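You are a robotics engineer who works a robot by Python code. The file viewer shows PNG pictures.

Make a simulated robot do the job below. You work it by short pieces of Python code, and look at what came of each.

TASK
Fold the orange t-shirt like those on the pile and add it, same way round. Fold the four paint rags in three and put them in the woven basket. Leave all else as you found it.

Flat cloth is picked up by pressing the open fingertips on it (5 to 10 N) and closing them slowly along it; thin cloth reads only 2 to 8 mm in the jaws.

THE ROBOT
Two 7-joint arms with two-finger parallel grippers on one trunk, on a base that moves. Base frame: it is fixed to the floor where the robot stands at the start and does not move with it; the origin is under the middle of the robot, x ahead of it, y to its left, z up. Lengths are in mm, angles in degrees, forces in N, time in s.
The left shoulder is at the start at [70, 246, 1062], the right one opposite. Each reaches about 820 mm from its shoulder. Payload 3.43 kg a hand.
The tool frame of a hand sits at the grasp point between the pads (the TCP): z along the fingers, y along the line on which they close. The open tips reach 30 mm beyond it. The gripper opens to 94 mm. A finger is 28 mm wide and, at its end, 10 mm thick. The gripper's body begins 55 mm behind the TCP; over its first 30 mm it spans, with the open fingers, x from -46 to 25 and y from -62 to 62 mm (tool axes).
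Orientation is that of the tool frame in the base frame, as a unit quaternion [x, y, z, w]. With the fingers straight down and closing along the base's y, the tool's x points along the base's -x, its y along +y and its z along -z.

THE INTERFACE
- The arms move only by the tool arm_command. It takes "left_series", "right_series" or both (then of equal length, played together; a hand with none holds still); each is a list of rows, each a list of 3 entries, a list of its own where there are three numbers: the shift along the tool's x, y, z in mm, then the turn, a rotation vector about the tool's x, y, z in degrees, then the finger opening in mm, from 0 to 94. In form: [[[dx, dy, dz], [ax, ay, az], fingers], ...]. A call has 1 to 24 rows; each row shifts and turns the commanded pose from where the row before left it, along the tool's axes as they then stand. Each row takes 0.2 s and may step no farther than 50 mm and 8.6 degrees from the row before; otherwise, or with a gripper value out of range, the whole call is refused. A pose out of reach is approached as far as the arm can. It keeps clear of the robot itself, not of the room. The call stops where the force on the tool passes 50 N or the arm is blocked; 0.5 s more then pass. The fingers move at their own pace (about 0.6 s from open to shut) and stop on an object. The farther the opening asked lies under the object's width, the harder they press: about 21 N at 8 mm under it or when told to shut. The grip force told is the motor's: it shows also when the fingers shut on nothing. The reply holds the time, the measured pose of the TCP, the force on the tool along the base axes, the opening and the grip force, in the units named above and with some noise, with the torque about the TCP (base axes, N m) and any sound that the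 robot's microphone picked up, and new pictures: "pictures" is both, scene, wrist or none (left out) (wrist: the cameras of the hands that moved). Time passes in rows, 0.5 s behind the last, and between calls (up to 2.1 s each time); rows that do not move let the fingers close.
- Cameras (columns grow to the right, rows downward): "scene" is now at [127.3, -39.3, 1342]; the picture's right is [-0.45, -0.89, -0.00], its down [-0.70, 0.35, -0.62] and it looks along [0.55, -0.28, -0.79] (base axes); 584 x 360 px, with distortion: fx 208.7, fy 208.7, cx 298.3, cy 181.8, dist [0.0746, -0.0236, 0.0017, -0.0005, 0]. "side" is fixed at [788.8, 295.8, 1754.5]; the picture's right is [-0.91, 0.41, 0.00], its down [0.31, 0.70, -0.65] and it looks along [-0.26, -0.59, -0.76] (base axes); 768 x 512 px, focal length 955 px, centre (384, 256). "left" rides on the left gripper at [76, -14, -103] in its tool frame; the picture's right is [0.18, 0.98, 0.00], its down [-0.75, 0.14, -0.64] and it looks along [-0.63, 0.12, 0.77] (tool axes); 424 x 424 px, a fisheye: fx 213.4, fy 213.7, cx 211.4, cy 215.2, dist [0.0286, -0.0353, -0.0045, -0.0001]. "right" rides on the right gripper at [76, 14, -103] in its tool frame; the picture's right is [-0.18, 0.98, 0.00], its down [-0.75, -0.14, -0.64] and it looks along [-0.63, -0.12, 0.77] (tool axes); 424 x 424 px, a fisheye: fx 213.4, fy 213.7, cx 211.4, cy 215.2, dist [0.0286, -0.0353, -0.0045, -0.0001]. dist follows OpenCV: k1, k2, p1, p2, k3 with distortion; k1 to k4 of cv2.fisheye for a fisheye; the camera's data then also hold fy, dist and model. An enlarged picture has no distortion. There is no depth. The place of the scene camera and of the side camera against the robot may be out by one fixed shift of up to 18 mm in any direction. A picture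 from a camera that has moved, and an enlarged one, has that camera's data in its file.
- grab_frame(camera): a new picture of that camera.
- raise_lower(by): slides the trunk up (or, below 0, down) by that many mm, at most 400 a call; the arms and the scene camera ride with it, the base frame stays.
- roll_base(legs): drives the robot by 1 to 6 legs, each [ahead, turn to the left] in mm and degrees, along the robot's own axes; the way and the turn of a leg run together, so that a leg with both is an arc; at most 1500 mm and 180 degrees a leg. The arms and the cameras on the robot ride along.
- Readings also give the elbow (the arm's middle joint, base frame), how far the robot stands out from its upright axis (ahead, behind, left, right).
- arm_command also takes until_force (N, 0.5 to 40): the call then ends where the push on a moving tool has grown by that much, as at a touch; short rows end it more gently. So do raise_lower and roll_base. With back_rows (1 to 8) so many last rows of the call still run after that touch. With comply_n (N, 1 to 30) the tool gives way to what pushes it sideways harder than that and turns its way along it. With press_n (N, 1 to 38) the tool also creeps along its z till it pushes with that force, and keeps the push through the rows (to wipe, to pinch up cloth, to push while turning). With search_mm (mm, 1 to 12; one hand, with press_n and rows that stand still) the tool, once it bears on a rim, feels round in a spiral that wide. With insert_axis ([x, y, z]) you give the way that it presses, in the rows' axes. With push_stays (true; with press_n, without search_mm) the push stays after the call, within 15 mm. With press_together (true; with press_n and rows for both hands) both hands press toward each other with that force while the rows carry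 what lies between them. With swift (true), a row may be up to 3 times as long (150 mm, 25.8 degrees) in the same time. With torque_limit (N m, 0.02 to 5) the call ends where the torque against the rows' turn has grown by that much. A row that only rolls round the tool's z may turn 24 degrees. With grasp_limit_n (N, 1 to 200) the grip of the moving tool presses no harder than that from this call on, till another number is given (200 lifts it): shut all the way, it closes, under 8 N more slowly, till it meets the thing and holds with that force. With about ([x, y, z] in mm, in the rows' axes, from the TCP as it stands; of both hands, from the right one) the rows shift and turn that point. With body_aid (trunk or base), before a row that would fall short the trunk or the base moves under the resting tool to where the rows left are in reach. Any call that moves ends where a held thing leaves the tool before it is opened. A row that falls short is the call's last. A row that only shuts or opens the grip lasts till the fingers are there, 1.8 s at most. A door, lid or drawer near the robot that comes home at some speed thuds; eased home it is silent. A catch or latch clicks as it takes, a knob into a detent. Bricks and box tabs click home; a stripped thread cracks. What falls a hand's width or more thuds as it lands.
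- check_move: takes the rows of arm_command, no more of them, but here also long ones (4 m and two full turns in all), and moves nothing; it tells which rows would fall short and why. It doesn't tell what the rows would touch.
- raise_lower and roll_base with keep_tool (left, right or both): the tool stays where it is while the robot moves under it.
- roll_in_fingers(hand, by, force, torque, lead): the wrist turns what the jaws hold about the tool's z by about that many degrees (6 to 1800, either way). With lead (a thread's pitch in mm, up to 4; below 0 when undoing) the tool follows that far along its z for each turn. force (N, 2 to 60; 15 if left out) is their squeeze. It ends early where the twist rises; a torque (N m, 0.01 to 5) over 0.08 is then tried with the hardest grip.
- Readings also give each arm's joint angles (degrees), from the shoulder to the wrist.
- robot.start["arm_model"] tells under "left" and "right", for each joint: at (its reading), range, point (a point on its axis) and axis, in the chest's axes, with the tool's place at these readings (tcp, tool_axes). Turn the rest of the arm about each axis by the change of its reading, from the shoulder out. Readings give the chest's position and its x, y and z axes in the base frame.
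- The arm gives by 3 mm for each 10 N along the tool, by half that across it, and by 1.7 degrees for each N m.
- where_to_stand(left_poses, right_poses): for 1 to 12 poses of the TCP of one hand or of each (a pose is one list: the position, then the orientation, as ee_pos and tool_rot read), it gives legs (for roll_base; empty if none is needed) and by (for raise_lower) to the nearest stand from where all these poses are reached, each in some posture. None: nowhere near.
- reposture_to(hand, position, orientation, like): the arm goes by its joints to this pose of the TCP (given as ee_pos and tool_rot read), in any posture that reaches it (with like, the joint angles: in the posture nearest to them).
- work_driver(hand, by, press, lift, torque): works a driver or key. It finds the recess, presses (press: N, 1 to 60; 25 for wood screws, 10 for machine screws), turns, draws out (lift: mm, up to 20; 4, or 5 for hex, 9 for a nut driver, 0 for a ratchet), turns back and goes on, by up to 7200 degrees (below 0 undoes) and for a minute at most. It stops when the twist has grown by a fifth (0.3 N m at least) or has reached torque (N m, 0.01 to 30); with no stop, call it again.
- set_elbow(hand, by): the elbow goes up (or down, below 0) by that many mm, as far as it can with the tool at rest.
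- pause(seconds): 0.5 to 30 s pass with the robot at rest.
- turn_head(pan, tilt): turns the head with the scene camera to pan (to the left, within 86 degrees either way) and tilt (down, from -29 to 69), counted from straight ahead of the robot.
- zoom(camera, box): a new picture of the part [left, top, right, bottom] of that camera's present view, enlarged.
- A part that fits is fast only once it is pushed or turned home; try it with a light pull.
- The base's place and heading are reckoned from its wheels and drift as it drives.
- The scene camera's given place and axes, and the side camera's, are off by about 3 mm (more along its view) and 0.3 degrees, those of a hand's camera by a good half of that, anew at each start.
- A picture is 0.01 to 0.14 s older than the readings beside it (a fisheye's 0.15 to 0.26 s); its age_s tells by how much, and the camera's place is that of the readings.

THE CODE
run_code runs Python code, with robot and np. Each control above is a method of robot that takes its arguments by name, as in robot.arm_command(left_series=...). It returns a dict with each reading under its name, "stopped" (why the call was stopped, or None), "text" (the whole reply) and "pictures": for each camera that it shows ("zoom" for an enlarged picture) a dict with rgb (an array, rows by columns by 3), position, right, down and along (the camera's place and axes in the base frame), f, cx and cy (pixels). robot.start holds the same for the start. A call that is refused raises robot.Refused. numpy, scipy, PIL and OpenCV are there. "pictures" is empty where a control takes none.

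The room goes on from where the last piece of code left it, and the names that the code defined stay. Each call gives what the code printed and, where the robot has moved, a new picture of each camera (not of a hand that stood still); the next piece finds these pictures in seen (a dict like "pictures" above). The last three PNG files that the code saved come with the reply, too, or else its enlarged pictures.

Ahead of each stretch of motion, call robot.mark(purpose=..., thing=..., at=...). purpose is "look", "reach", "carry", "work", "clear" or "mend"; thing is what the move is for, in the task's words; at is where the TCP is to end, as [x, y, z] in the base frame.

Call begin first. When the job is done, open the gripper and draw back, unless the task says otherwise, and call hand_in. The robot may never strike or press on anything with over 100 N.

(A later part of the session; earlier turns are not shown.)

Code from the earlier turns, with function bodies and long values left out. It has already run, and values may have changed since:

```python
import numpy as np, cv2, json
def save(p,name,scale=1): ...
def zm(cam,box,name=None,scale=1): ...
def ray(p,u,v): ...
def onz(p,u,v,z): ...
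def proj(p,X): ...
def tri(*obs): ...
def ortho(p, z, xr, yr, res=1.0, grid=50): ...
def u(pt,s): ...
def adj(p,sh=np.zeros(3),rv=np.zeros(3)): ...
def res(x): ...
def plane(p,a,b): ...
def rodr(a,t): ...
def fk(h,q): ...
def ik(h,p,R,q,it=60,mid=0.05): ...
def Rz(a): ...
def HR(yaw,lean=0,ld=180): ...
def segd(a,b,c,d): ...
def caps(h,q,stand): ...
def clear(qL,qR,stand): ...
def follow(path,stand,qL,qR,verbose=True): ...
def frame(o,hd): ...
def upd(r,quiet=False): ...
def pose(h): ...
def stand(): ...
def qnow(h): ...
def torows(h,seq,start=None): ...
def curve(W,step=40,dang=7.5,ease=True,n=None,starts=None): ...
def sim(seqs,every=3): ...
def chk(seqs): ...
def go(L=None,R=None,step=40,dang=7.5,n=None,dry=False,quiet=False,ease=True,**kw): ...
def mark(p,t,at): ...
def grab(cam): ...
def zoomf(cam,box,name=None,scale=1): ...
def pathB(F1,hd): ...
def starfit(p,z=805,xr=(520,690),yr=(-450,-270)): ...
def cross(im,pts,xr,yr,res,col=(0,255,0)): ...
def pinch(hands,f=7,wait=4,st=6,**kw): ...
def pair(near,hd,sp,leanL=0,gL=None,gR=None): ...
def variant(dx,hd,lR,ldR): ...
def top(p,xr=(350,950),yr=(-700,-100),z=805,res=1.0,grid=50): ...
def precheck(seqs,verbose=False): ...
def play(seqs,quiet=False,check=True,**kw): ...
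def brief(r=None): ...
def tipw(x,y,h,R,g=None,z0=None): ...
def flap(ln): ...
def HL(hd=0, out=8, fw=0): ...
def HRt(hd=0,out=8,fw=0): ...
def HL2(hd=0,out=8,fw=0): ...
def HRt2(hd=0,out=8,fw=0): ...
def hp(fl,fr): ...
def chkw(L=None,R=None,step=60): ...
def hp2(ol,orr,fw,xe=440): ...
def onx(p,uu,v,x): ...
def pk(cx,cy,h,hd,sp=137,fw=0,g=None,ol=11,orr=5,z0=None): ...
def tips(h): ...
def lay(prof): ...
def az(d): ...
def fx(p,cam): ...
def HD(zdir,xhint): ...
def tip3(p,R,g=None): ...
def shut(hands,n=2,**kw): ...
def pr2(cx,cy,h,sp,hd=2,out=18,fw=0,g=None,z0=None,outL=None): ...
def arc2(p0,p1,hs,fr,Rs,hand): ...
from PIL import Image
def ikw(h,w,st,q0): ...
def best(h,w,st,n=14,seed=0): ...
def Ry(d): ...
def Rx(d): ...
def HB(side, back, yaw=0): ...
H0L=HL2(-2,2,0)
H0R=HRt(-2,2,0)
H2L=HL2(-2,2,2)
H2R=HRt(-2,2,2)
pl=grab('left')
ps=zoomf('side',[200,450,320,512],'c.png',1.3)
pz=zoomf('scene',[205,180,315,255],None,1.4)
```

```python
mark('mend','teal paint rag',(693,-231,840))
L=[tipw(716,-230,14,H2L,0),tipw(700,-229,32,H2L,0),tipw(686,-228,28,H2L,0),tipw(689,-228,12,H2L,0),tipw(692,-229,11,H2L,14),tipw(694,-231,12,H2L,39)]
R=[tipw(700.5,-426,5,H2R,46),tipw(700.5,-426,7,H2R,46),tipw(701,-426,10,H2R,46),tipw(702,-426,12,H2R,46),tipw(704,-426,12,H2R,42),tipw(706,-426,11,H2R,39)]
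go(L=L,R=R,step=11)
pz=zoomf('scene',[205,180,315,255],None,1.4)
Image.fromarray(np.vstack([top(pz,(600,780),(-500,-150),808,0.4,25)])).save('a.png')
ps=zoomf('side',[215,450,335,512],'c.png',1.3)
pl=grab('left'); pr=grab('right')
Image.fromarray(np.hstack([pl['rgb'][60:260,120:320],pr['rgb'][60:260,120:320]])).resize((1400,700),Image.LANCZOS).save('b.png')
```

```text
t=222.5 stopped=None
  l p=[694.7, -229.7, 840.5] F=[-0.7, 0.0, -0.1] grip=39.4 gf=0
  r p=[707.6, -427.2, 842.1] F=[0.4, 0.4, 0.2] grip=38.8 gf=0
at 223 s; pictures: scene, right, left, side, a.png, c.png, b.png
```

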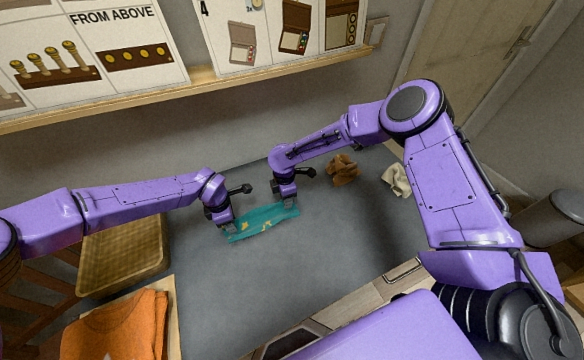

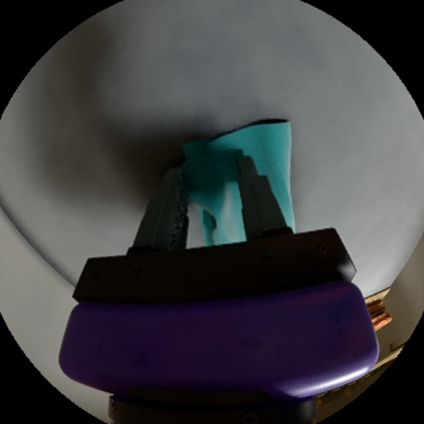

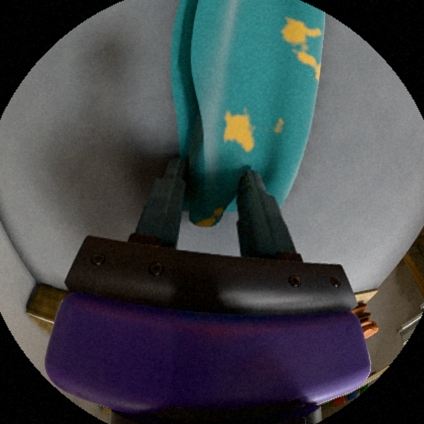

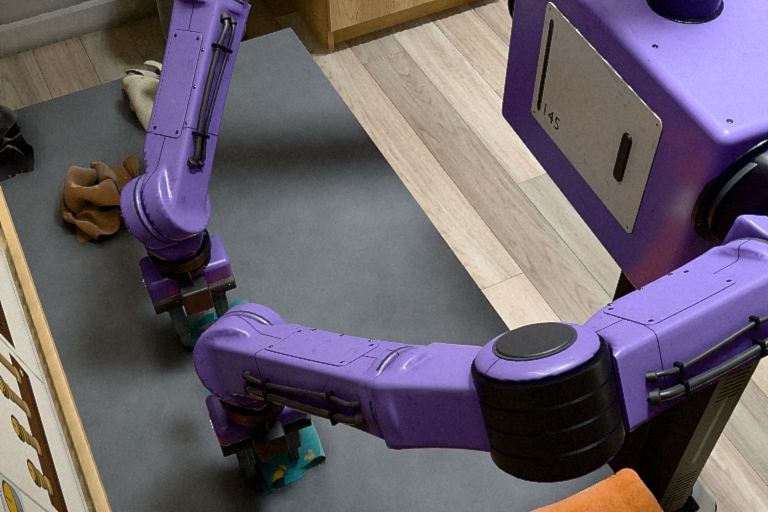

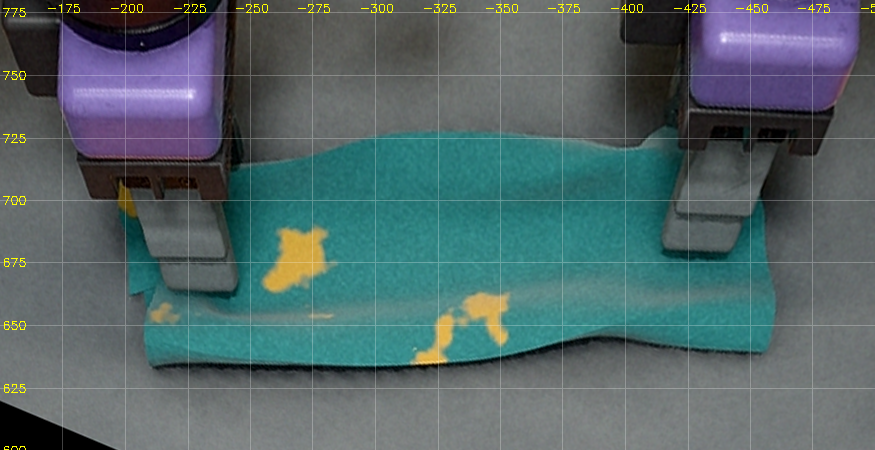

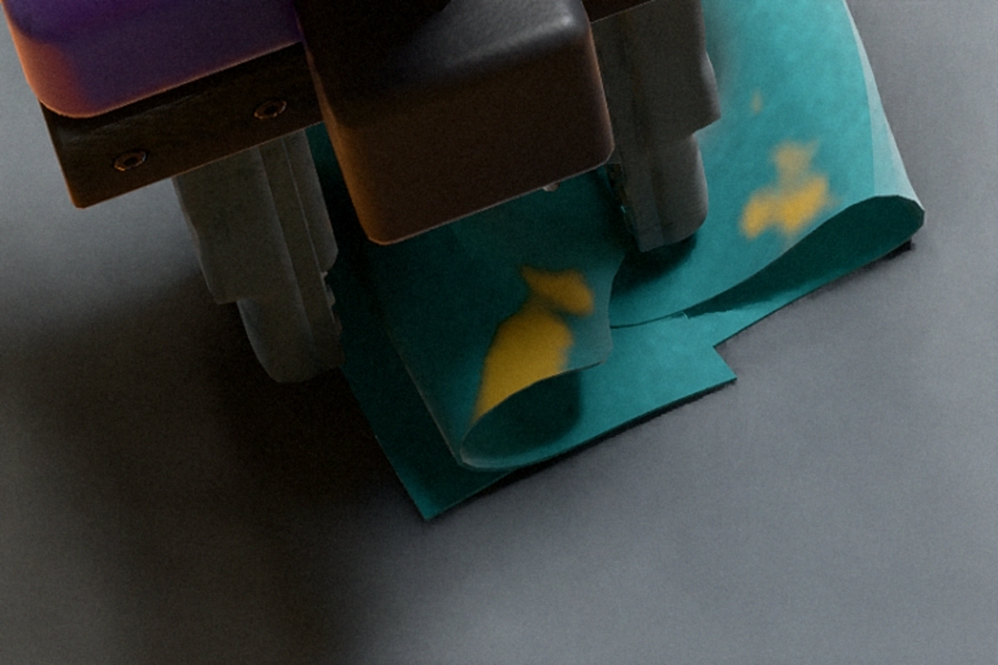

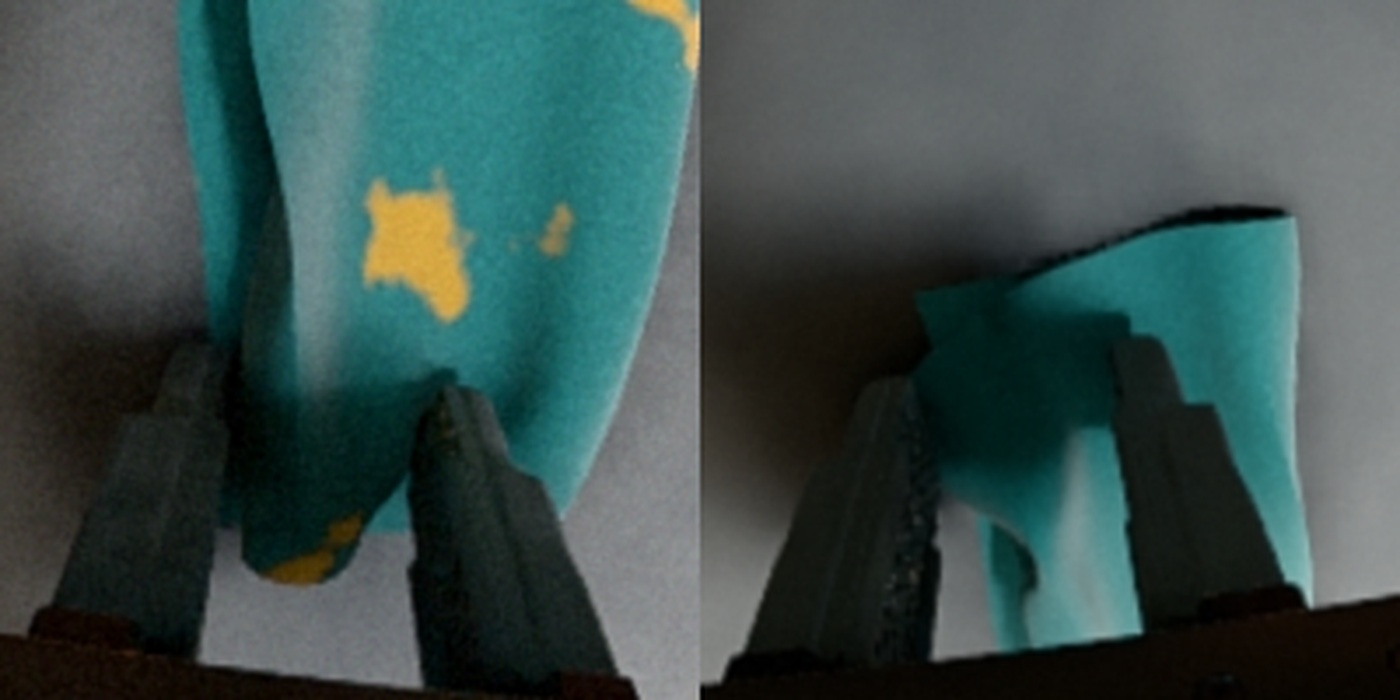

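```python
e1=onz(pl,120+208/3.5,60+335/3.5,803); e2=onz(ps,427/1.3,519/1.3,802); print(e1.round(),e2.round(),tips('left').round(1))
xc=max(e1[0],e2[0])+4-19.7
print(xc)
mark('reach','teal paint rag',(xc,-231,832))
go(L=[tipw(xc,-231,6,H2L,39)],R=[tipw(706,-426,6,H2R,39)],n=2,quiet=True)
pinch(['left','right'],8,3,st=6)
pz=zoomf('scene',[205,180,315,255],'a.png',1.4)
ps=zoomf('side',[215,450,335,512],'c.png',1.3)
pl=grab('left'); pr=grab('right')
Image.fromarray(np.hstack([pl['rgb'][60:260,120:320],pr['rgb'][60:260,120:320]])).resize((1400,700),Image.LANCZOS).save('b.png')
```

```text
[ 718. -243.  803.] [ 707. -201.  802.] [ 693.8 -230.7  810.5]
701.9598667869438
t=231.2 stopped=None
  l p=[701.6, -230.7, 833.2] F=[-2.1, 1.2, 8.8] grip=10.5 gf=21
  r p=[706.9, -425.8, 832.0] F=[1.5, -0.2, 9.2] grip=2.8 gf=5
at 231 s; pictures: scene, right, left, side, a.png, c.png, b.png
```

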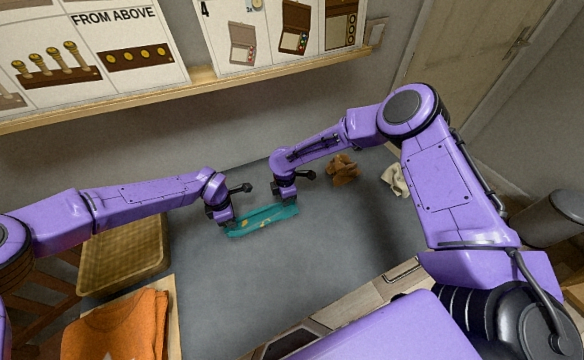

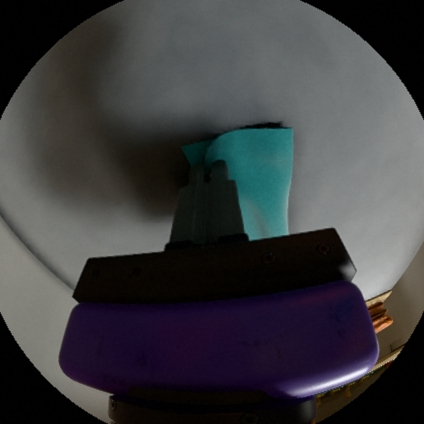

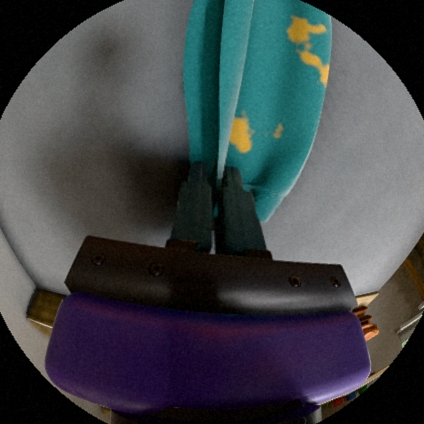

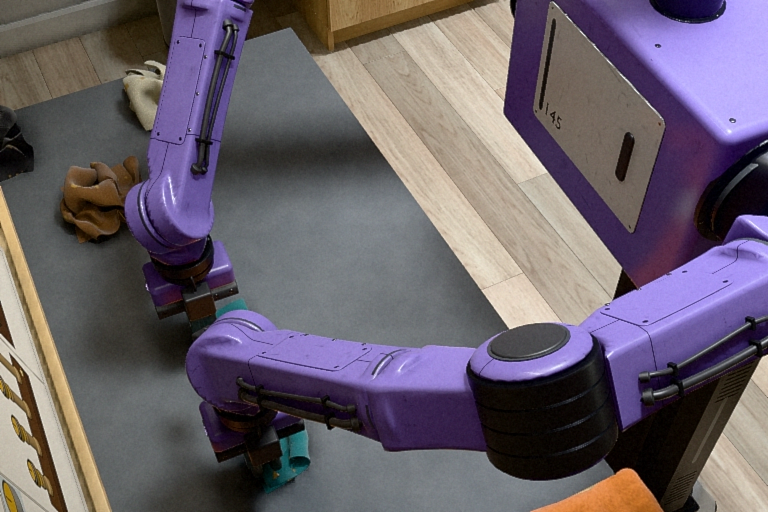

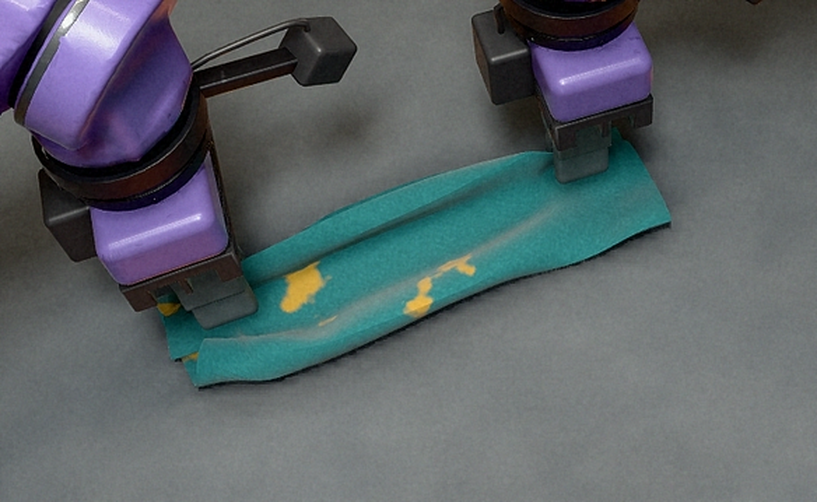

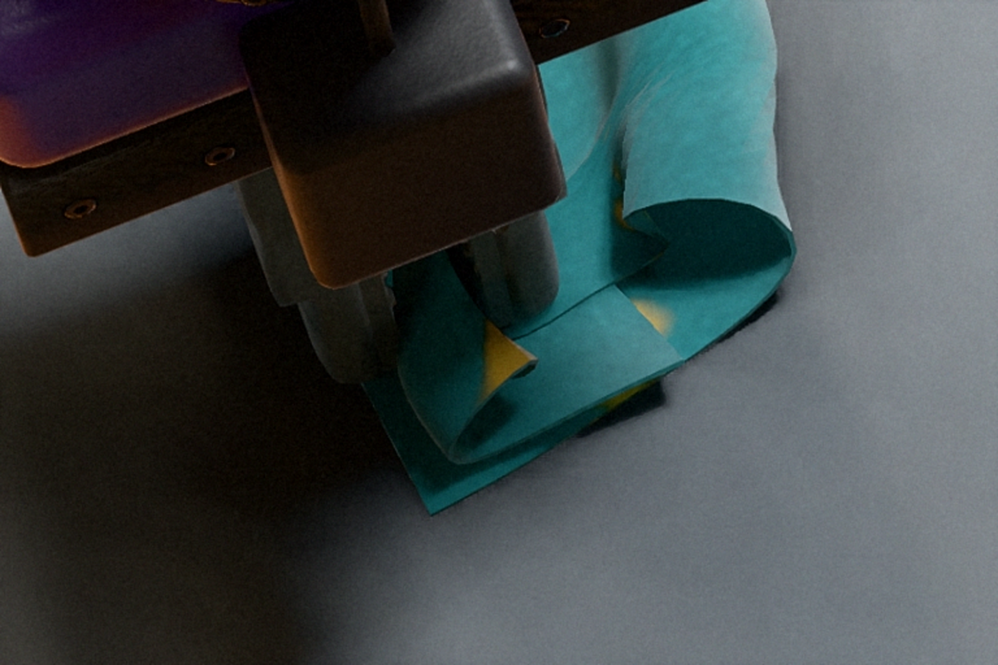

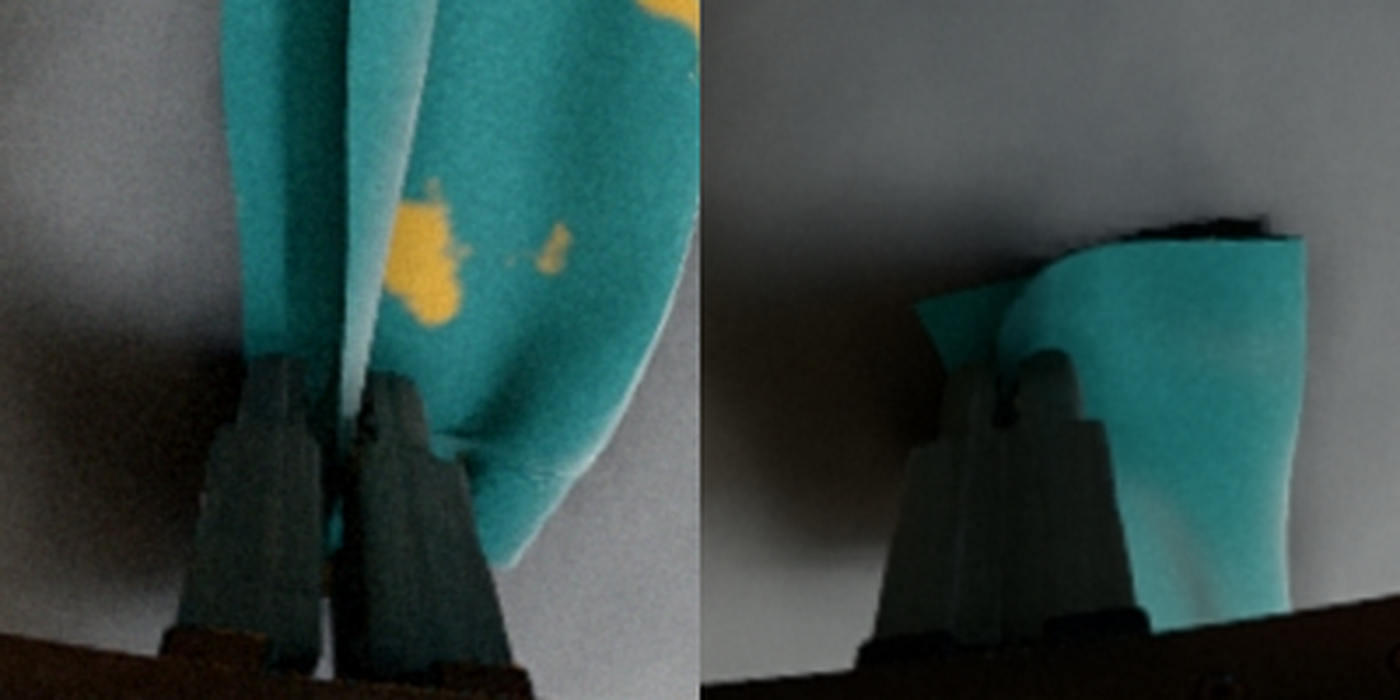

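```python
tl=tips('left'); tr=tips('right')
mark('carry','teal paint rag',(tl[0],tl[1],852))
go(L=[tipw(tl[0],tl[1],20,H2L,0)],R=[tipw(tr[0],tr[1],20,H2R,0)],n=3)
pz=zoomf('scene',[205,180,315,255],'a.png',1.4)
ps=zoomf('side',[215,440,335,512],'c.png',1.3)
pl=grab('left'); pr=grab('right')
Image.fromarray(np.hstack([pl['rgb'][60:260,120:320],pr['rgb'][60:260,120:320]])).resize((1400,700),Image.LANCZOS).save('b.png')
```

```text
t=232.3 stopped=None
  l p=[702.4, -230.6, 847.1] F=[-0.7, 0.1, -1.3] grip=2.5 gf=4
  r p=[707.2, -426.2, 847.2] F=[0.2, -0.3, 0.1] grip=2.5 gf=4
at 232 s; pictures: scene, right, left, side, a.png, c.png, b.png
```

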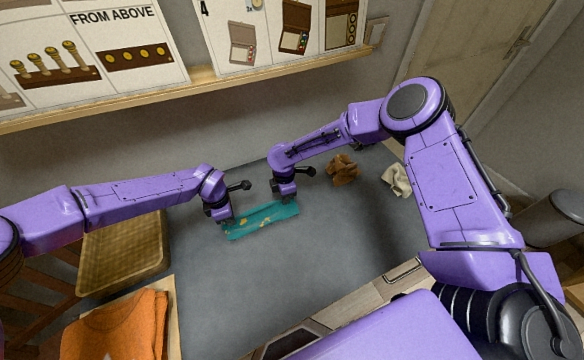

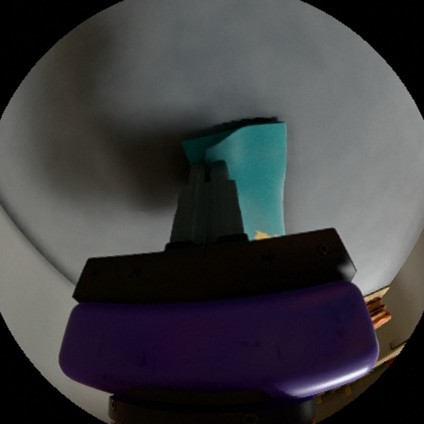

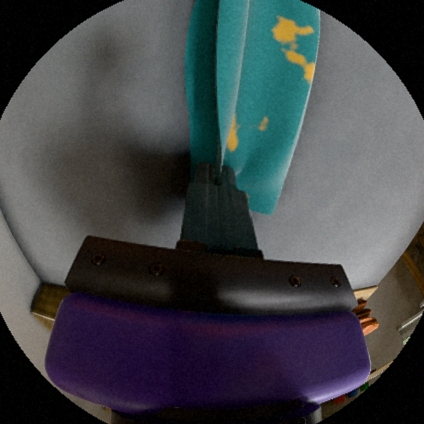

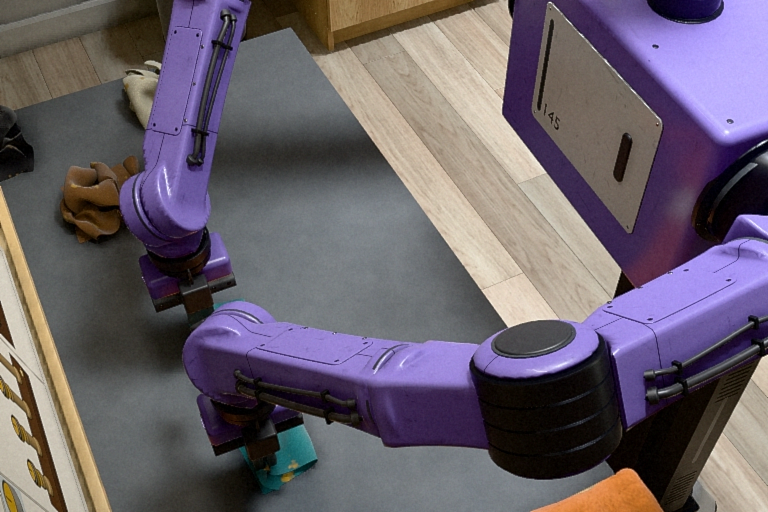

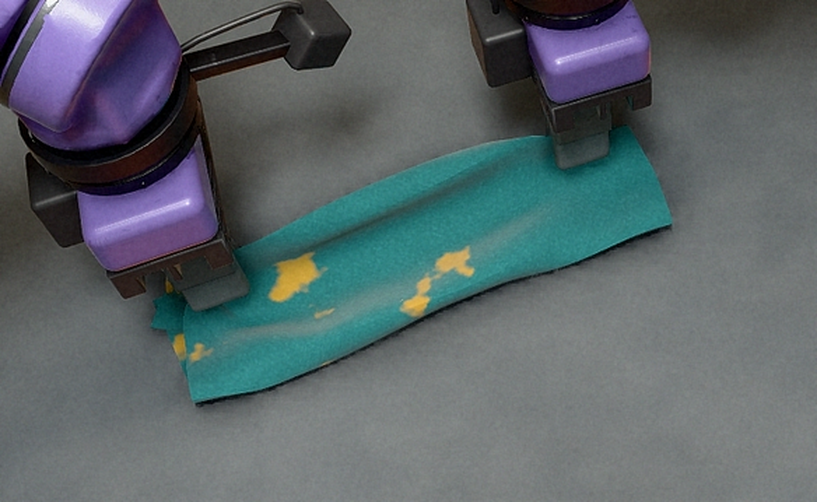

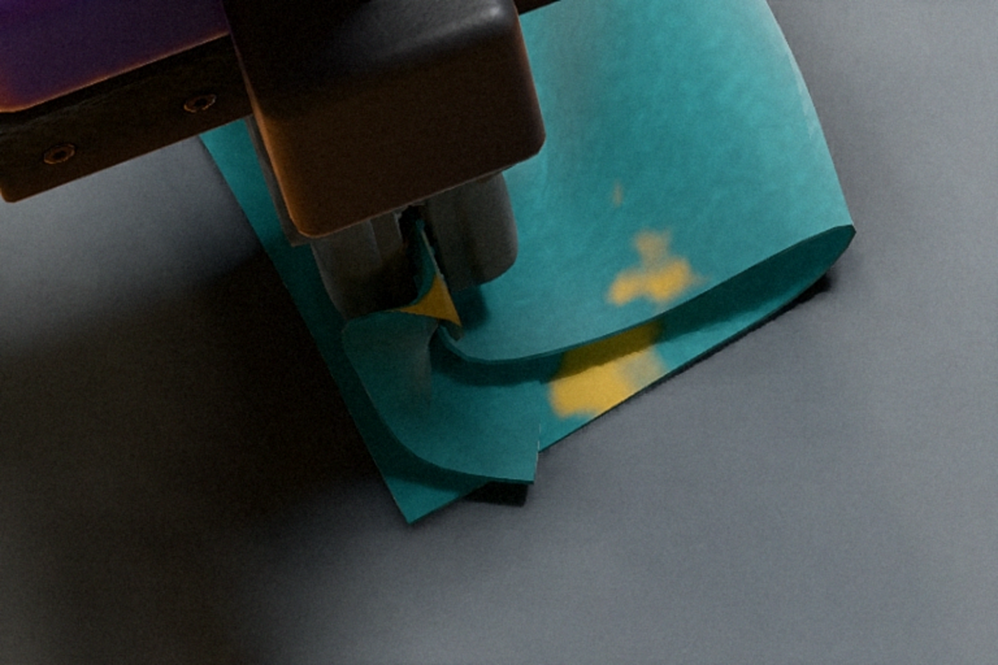

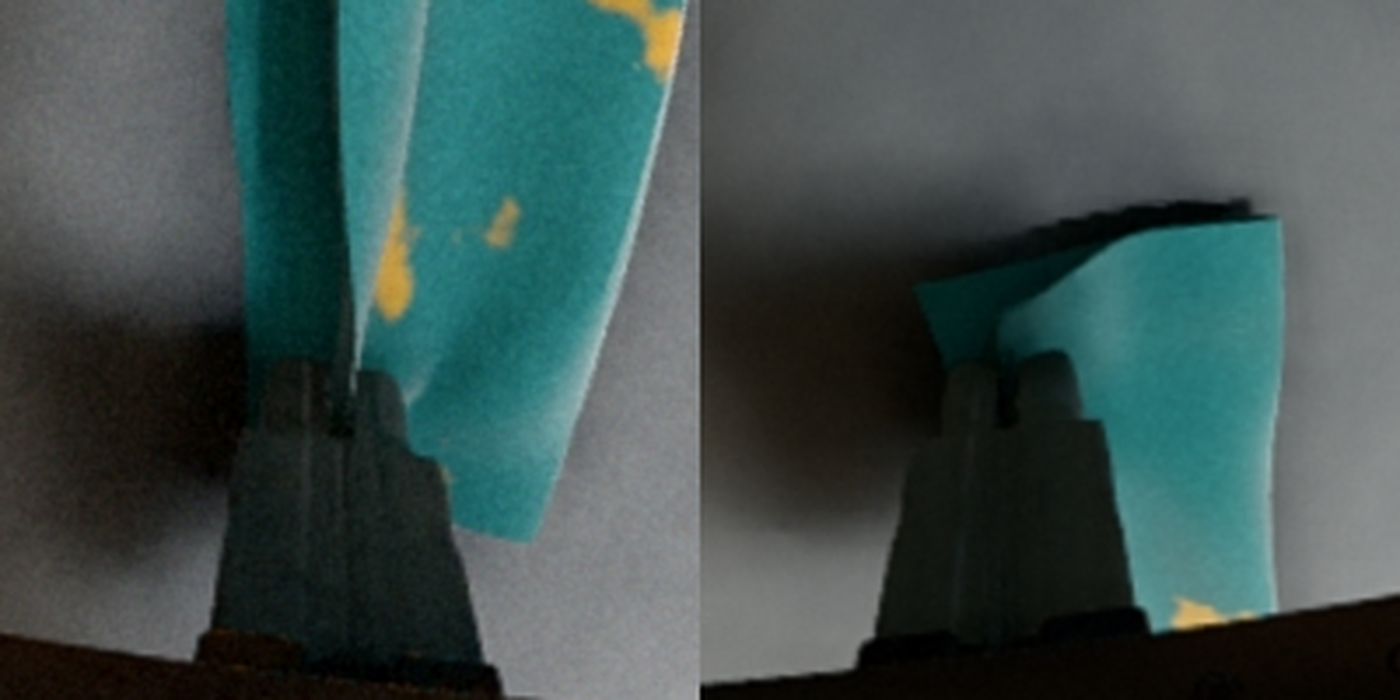

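```python
def camz(h,w): 
    c=w[0]+w[1]@np.array([76,-14 if h=='left' else 14,-110]); return c.round()
def trial(st2,poses,verbose=True):
    qL=qnow('left').copy(); qR=qnow('right').copy(); res=[]
    for wl,wr in poses:
        A=best('left',wl,st2,5); B=best('right',wr,st2,5)
        if not A or not B: res.append(('X',len(A),len(B))); continue
        c=max((clear(a_,b_,st2) for a_ in A for b_ in B),key=lambda c:min(c['arms'],c['shelf'],c['wall']))
        res.append((c['arms'],c['shelf'],c['wall']))
    return res
def PP(y,z,sl,bl,sr,br,xc=783,sp=196):
    return tip3((xc+sp/2,y+4,z),HB(sl,bl)),tip3((xc-sp/2,y-4,z),HB(sr,br))
poses=[PP(-60,990,35,28,40,15),PP(50,988,40,28,52,15),PP(125,890,20,22,52,15),PP(72,823,22,18,35,14)]
print([camz('right',p[1]) for p in poses])
for hd in (0,8,12,16):
  for dz in (0,-70):
    print(hd,dz,trial((185.4,-270.3,hd,1173.8+dz),poses))
print('shift',trial((185.4,-185,0,1173.8),poses))
```

```text
[array([ 575., -128., 1088.]), array([ 575.,  -36., 1070.]), array([575.,  39., 972.]), array([577.,  12., 927.])]
0 0 [(6, 22, 54), (18, 25, 49), ('X', 4, 0), ('X', 4, 0)]
0 -70 [(-3, 22, 54), (8, 26, 49), ('X', 5, 0), ('X', 4, 0)]
8 0 [(-5, 22, 54), (9, 25, 49), (32, 57, 44), (3, 110, 46)]
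8 -70 [(-16, 22, 54), (-2, 26, 49), (33, 57, 44), (-1, 111, 46)]
12 0 [(-12, 22, 54), (3, 26, 49), (33, 57, 44), ('X', 0, 4)]
12 -70 [(-25, 23, 54), (-9, 26, 49), (32, 57, 44), (-15, 115, 46)]
16 0 [(-25, 23, 54), (-6, 26, 49), (28, 57, 44), ('X', 0, 4)]
16 -70 [(-36, 22, 54), (-20, 25, 49), (24, 57, 44), ('X', 0, 4)]
shift [(7, 22, 53), (21, 25, 49), (33, 56, 44), (36, 100, 46)]
at 232 s; pictures: none, as the robot has not moved
```

```python
tl=tips('left'); tr=tips('right')
L=[tipw(678,tl[1],62,H0L,0),tipw(662,tl[1],130,H0L,0),tipw(660,tl[1],255,H0L,0)]
R=[tipw(680,tr[1],62,H0R,0),tipw(660,tr[1],130,H0R,0),tipw(654,tr[1],255,H0R,0)]
mark('carry','teal paint rag',L[-1][0])
go(L=L,R=R,step=30)
pz=zoomf('scene',[190,100,330,240],'a.png',1.4)
ps=zoomf('side',[150,250,450,512],'c.png',1.3)
```

```text
t=234.9 stopped=None
  l p=[661.1, -230.4, 1087.1] F=[-0.1, 0.1, -0.6] grip=2.5 gf=4
  r p=[654.8, -427.0, 1087.3] F=[0.0, -0.3, -0.6] grip=2.2 gf=4
at 235 s; pictures: scene, right, left, side, a.png, c.png
```

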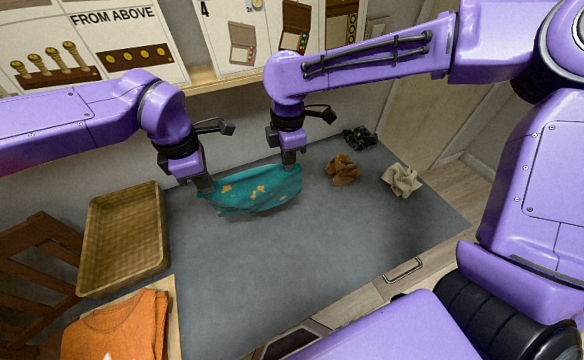

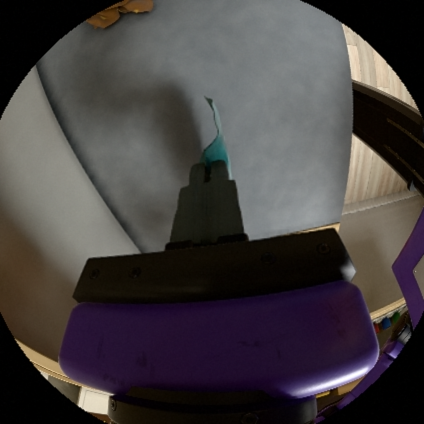

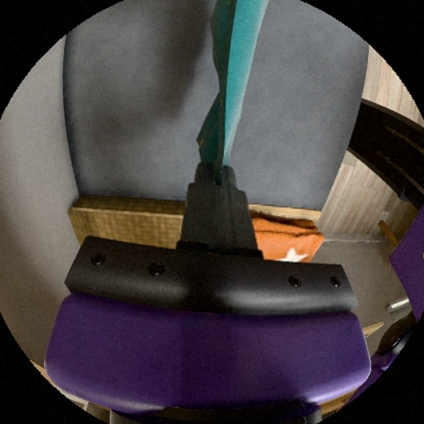

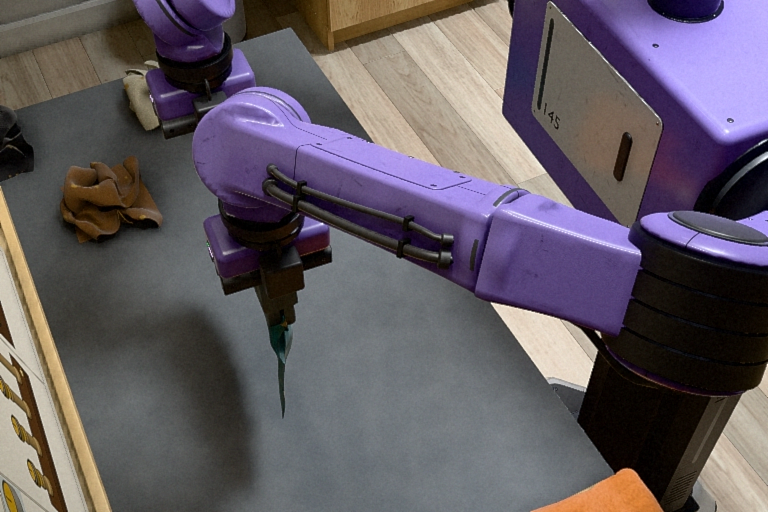

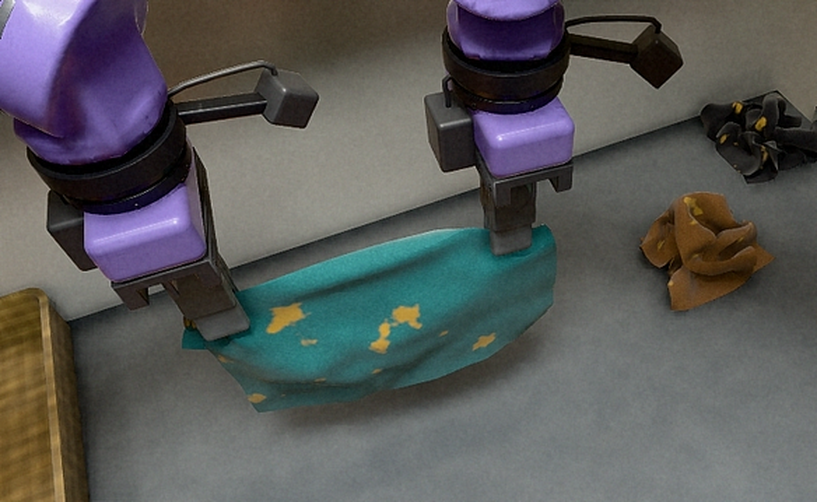

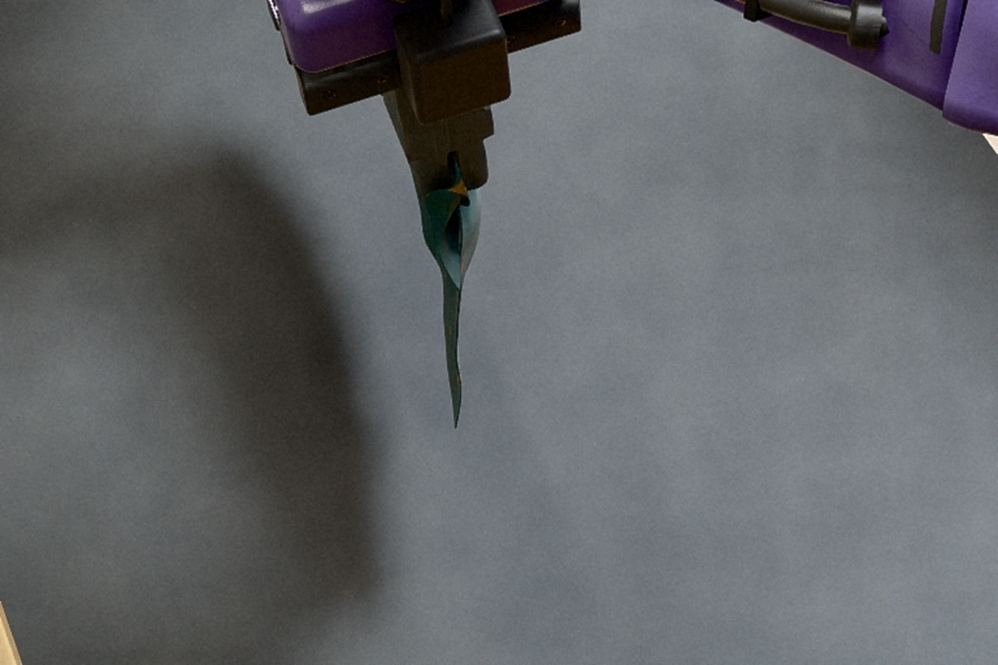

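```python
print('BL',tri((pz,257/1.4,412/1.4),(ps,456/1.3,428/1.3)))
print('flapL',tri((pz,181/1.4,348/1.4),(ps,459/1.3,288/1.3)))
pr=grab('right')
print('BR',tri((pz,553/1.4,303/1.4),(pr,205,96)))
print(tips('left'),tips('right'))
def onplane(p,u_,v_,P0,nrm):
    o,d=ray(p,u_,v_); return o+d*((np.array(P0)-o)@nrm)/(d@nrm)
for q in ((257,412),(400,388),(480,358),(553,303),(555,262),(545,226),(400,240)): print(q,onplane(pz,q[0]/1.4,q[1]/1.4,(658,-330,0),np.array([1,-.03,0])).round())
pb=zoomf('scene',[55,170,195,310],'a.png',1.6)
Image.fromarray(np.hstack([top(pb,(580,1000),(-90,220),808,0.6,25),top(pb,(580,1000),(-90,220),852,0.6,25)])).save('b.png')
PB0=pb
pk_=zoomf('scene',[315,115,435,205],'c.png',2); PK0=pk_
PS0=zoomf('side',[0,40,260,260],None,1)
```

```text
BL (array([ 674.5, -213.6,  921.1]), [1.8, 1.8])
flapL (array([ 667.4, -197.1, 1036.3]), [0.5, 0.5])
BR (array([ 652.5, -466.2,  965.2]), [2.9, 2.9])
[ 660.91080039 -231.41519103 1057.11777876] [ 654.73534457 -425.81125172 1057.32363102]
(257, 412) [ 661. -219.  943.]
(400, 388) [ 658. -327.  913.]
(480, 358) [ 656. -398.  920.]
(553, 303) [ 654. -464.  966.]
(555, 262) [ 654. -465. 1017.]
(545, 226) [ 654. -457. 1061.]
(400, 240) [ 657. -354. 1087.]
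at 237 s; pictures: a.png, b.png, c.png
```

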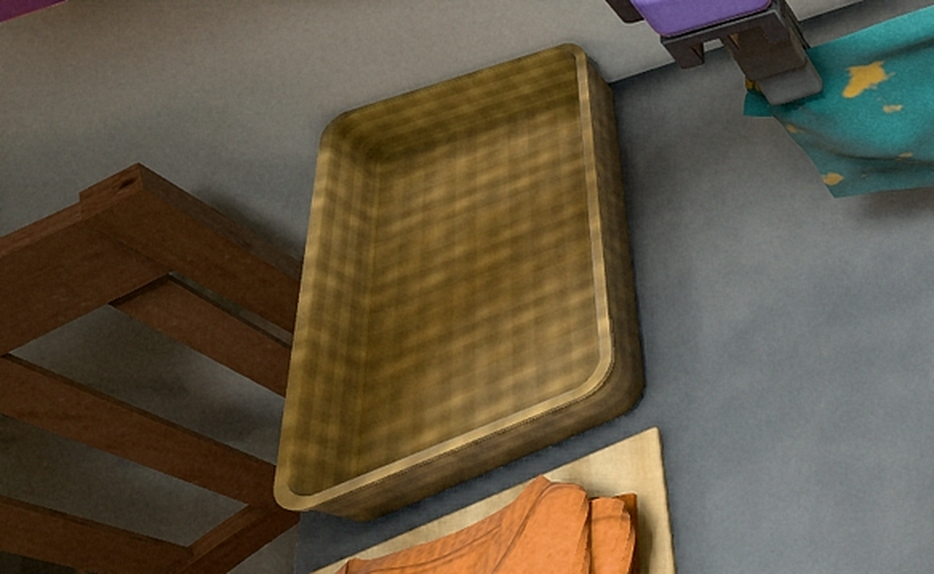

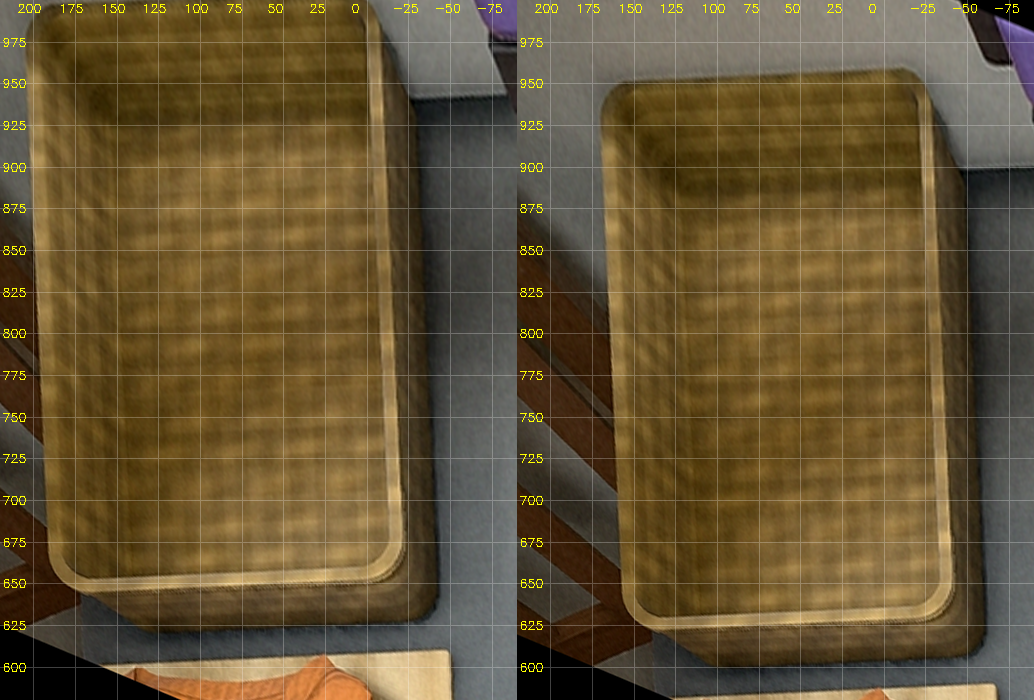

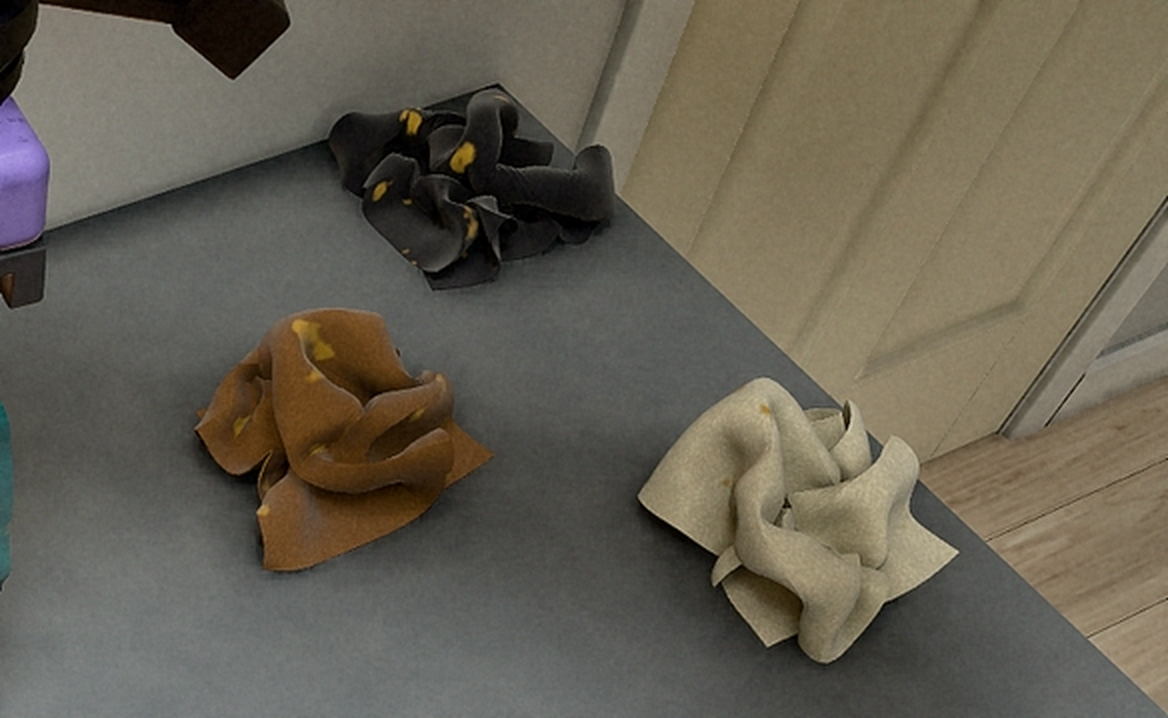

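```python
pz=zoomf('scene',[260,150,320,220],'a.png',1.4)
pr2_=zoomf('right',[165,75,265,185],'b.png',1.8)
pl2_=zoomf('left',[130,0,330,200],'c.png',1.8)
print(proj(pr,np.array([[655,-460,910],[680,-460,910],[655,-460,965],[655,-460,1020.]])).round())
```

```text
[[204.  96.]
 [185. 100.]
 [203. 105.]
 [201. 120.]]
at 237 s; pictures: a.png, b.png, c.png
```

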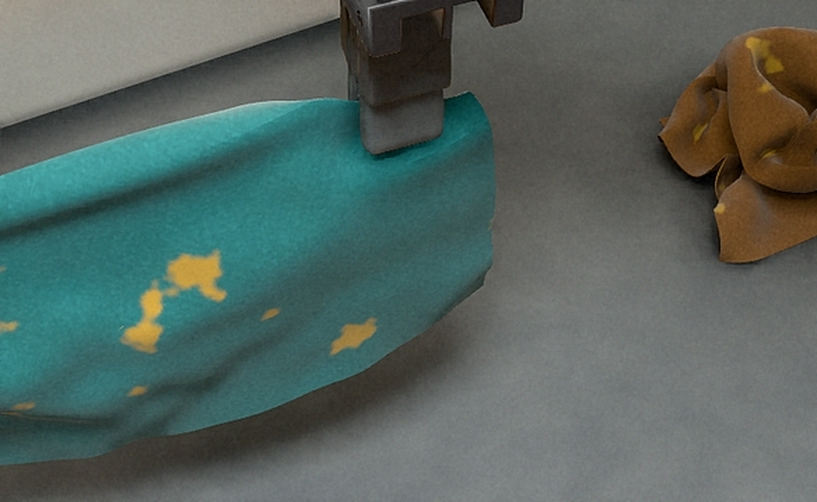

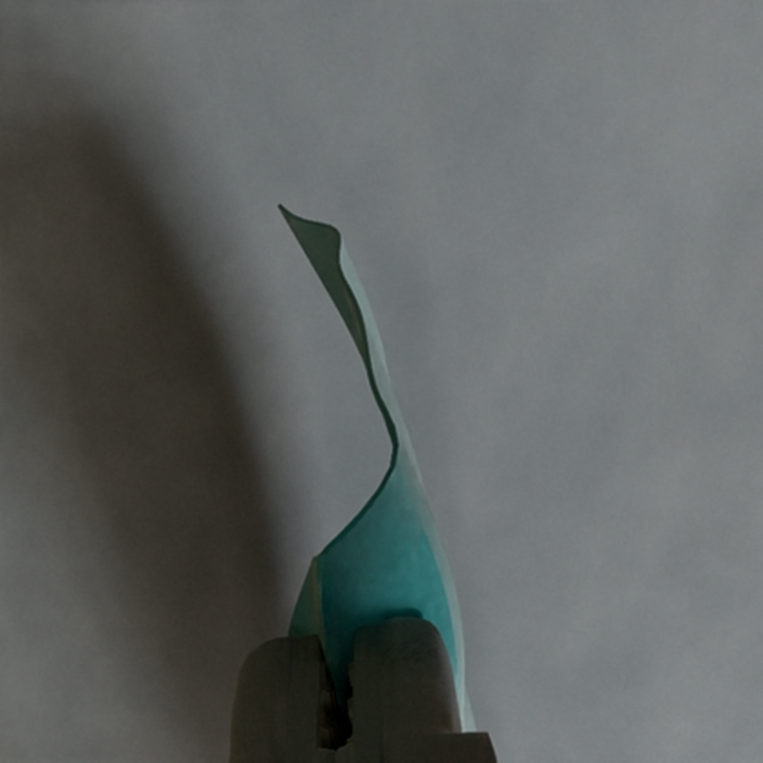

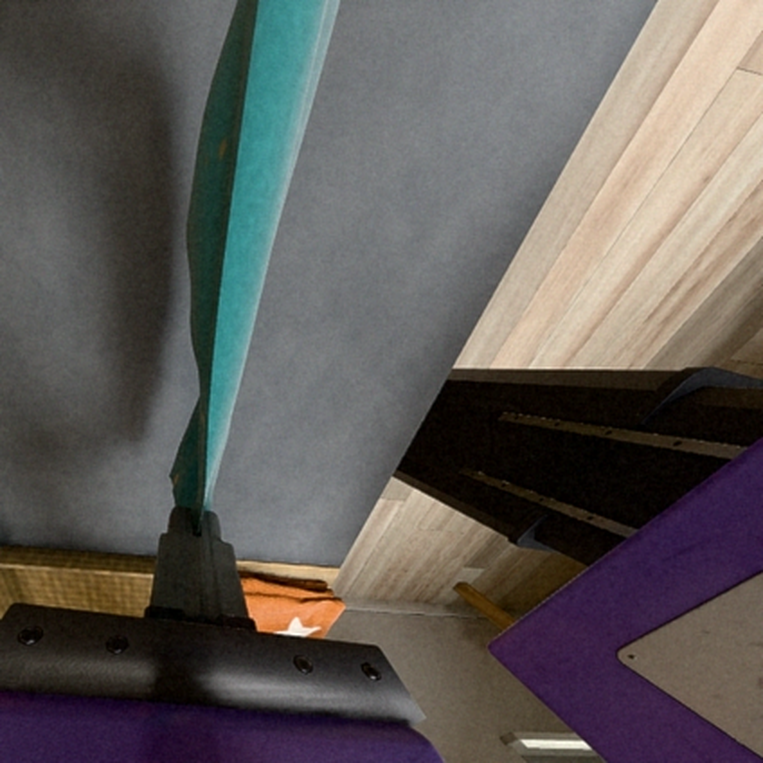

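```python
mark('carry','teal paint rag',(660,-148,1087))
r=robot.roll_base(legs=[[-200,-24],[0,48],[200,-24]])
upd(r); print(r['text'][-520:])
pb=zoomf('scene',[85,150,245,310],'a.png',1.6)
Image.fromarray(np.hstack([top(pb,(580,1000),(-90,220),808,0.6,25),top(pb,(580,1000),(-90,220),852,0.6,25)])).save('b.png')
```

```text
t=242.8 stopped=None
  l p=[659.9, -155.5, 1087.0] F=[-0.6, 0.2, -0.9] grip=2.5 gf=4
  r p=[650.9, -351.8, 1087.1] F=[-0.1, -0.2, -0.2] grip=2.2 gf=4
011]
right_contact_force: [-0.1, -0.2, -0.2]
right_moment: [0.02, -0.03, 0.04]
right_grip_width: 2.2
right_gripper_force: 3.7
right_joint angles: [144.9, 30.6, 41.5, 105.8, -22.4, -81.4, -19.2]
right_elbow: [409.0, -571.0, 1372.0]
trunk travel left (down, up): [-753.0, 87.0]
robot x, y, heading: [185.9, -187.0, -1.8]
stands out: [530.0, 270.0, 410.0, 460.0]
chest position: [184.0, -187.7, 1173.0]
chest axes: [[0.9995, -0.0306, -0.0007], [0.0306, 0.9995, 0.0004], [0.0007, -0.0004, 1.0]]
head pan, tilt: [-22.0, 52.0]
at 243 s; pictures: scene, right, left, side, a.png, b.png
```

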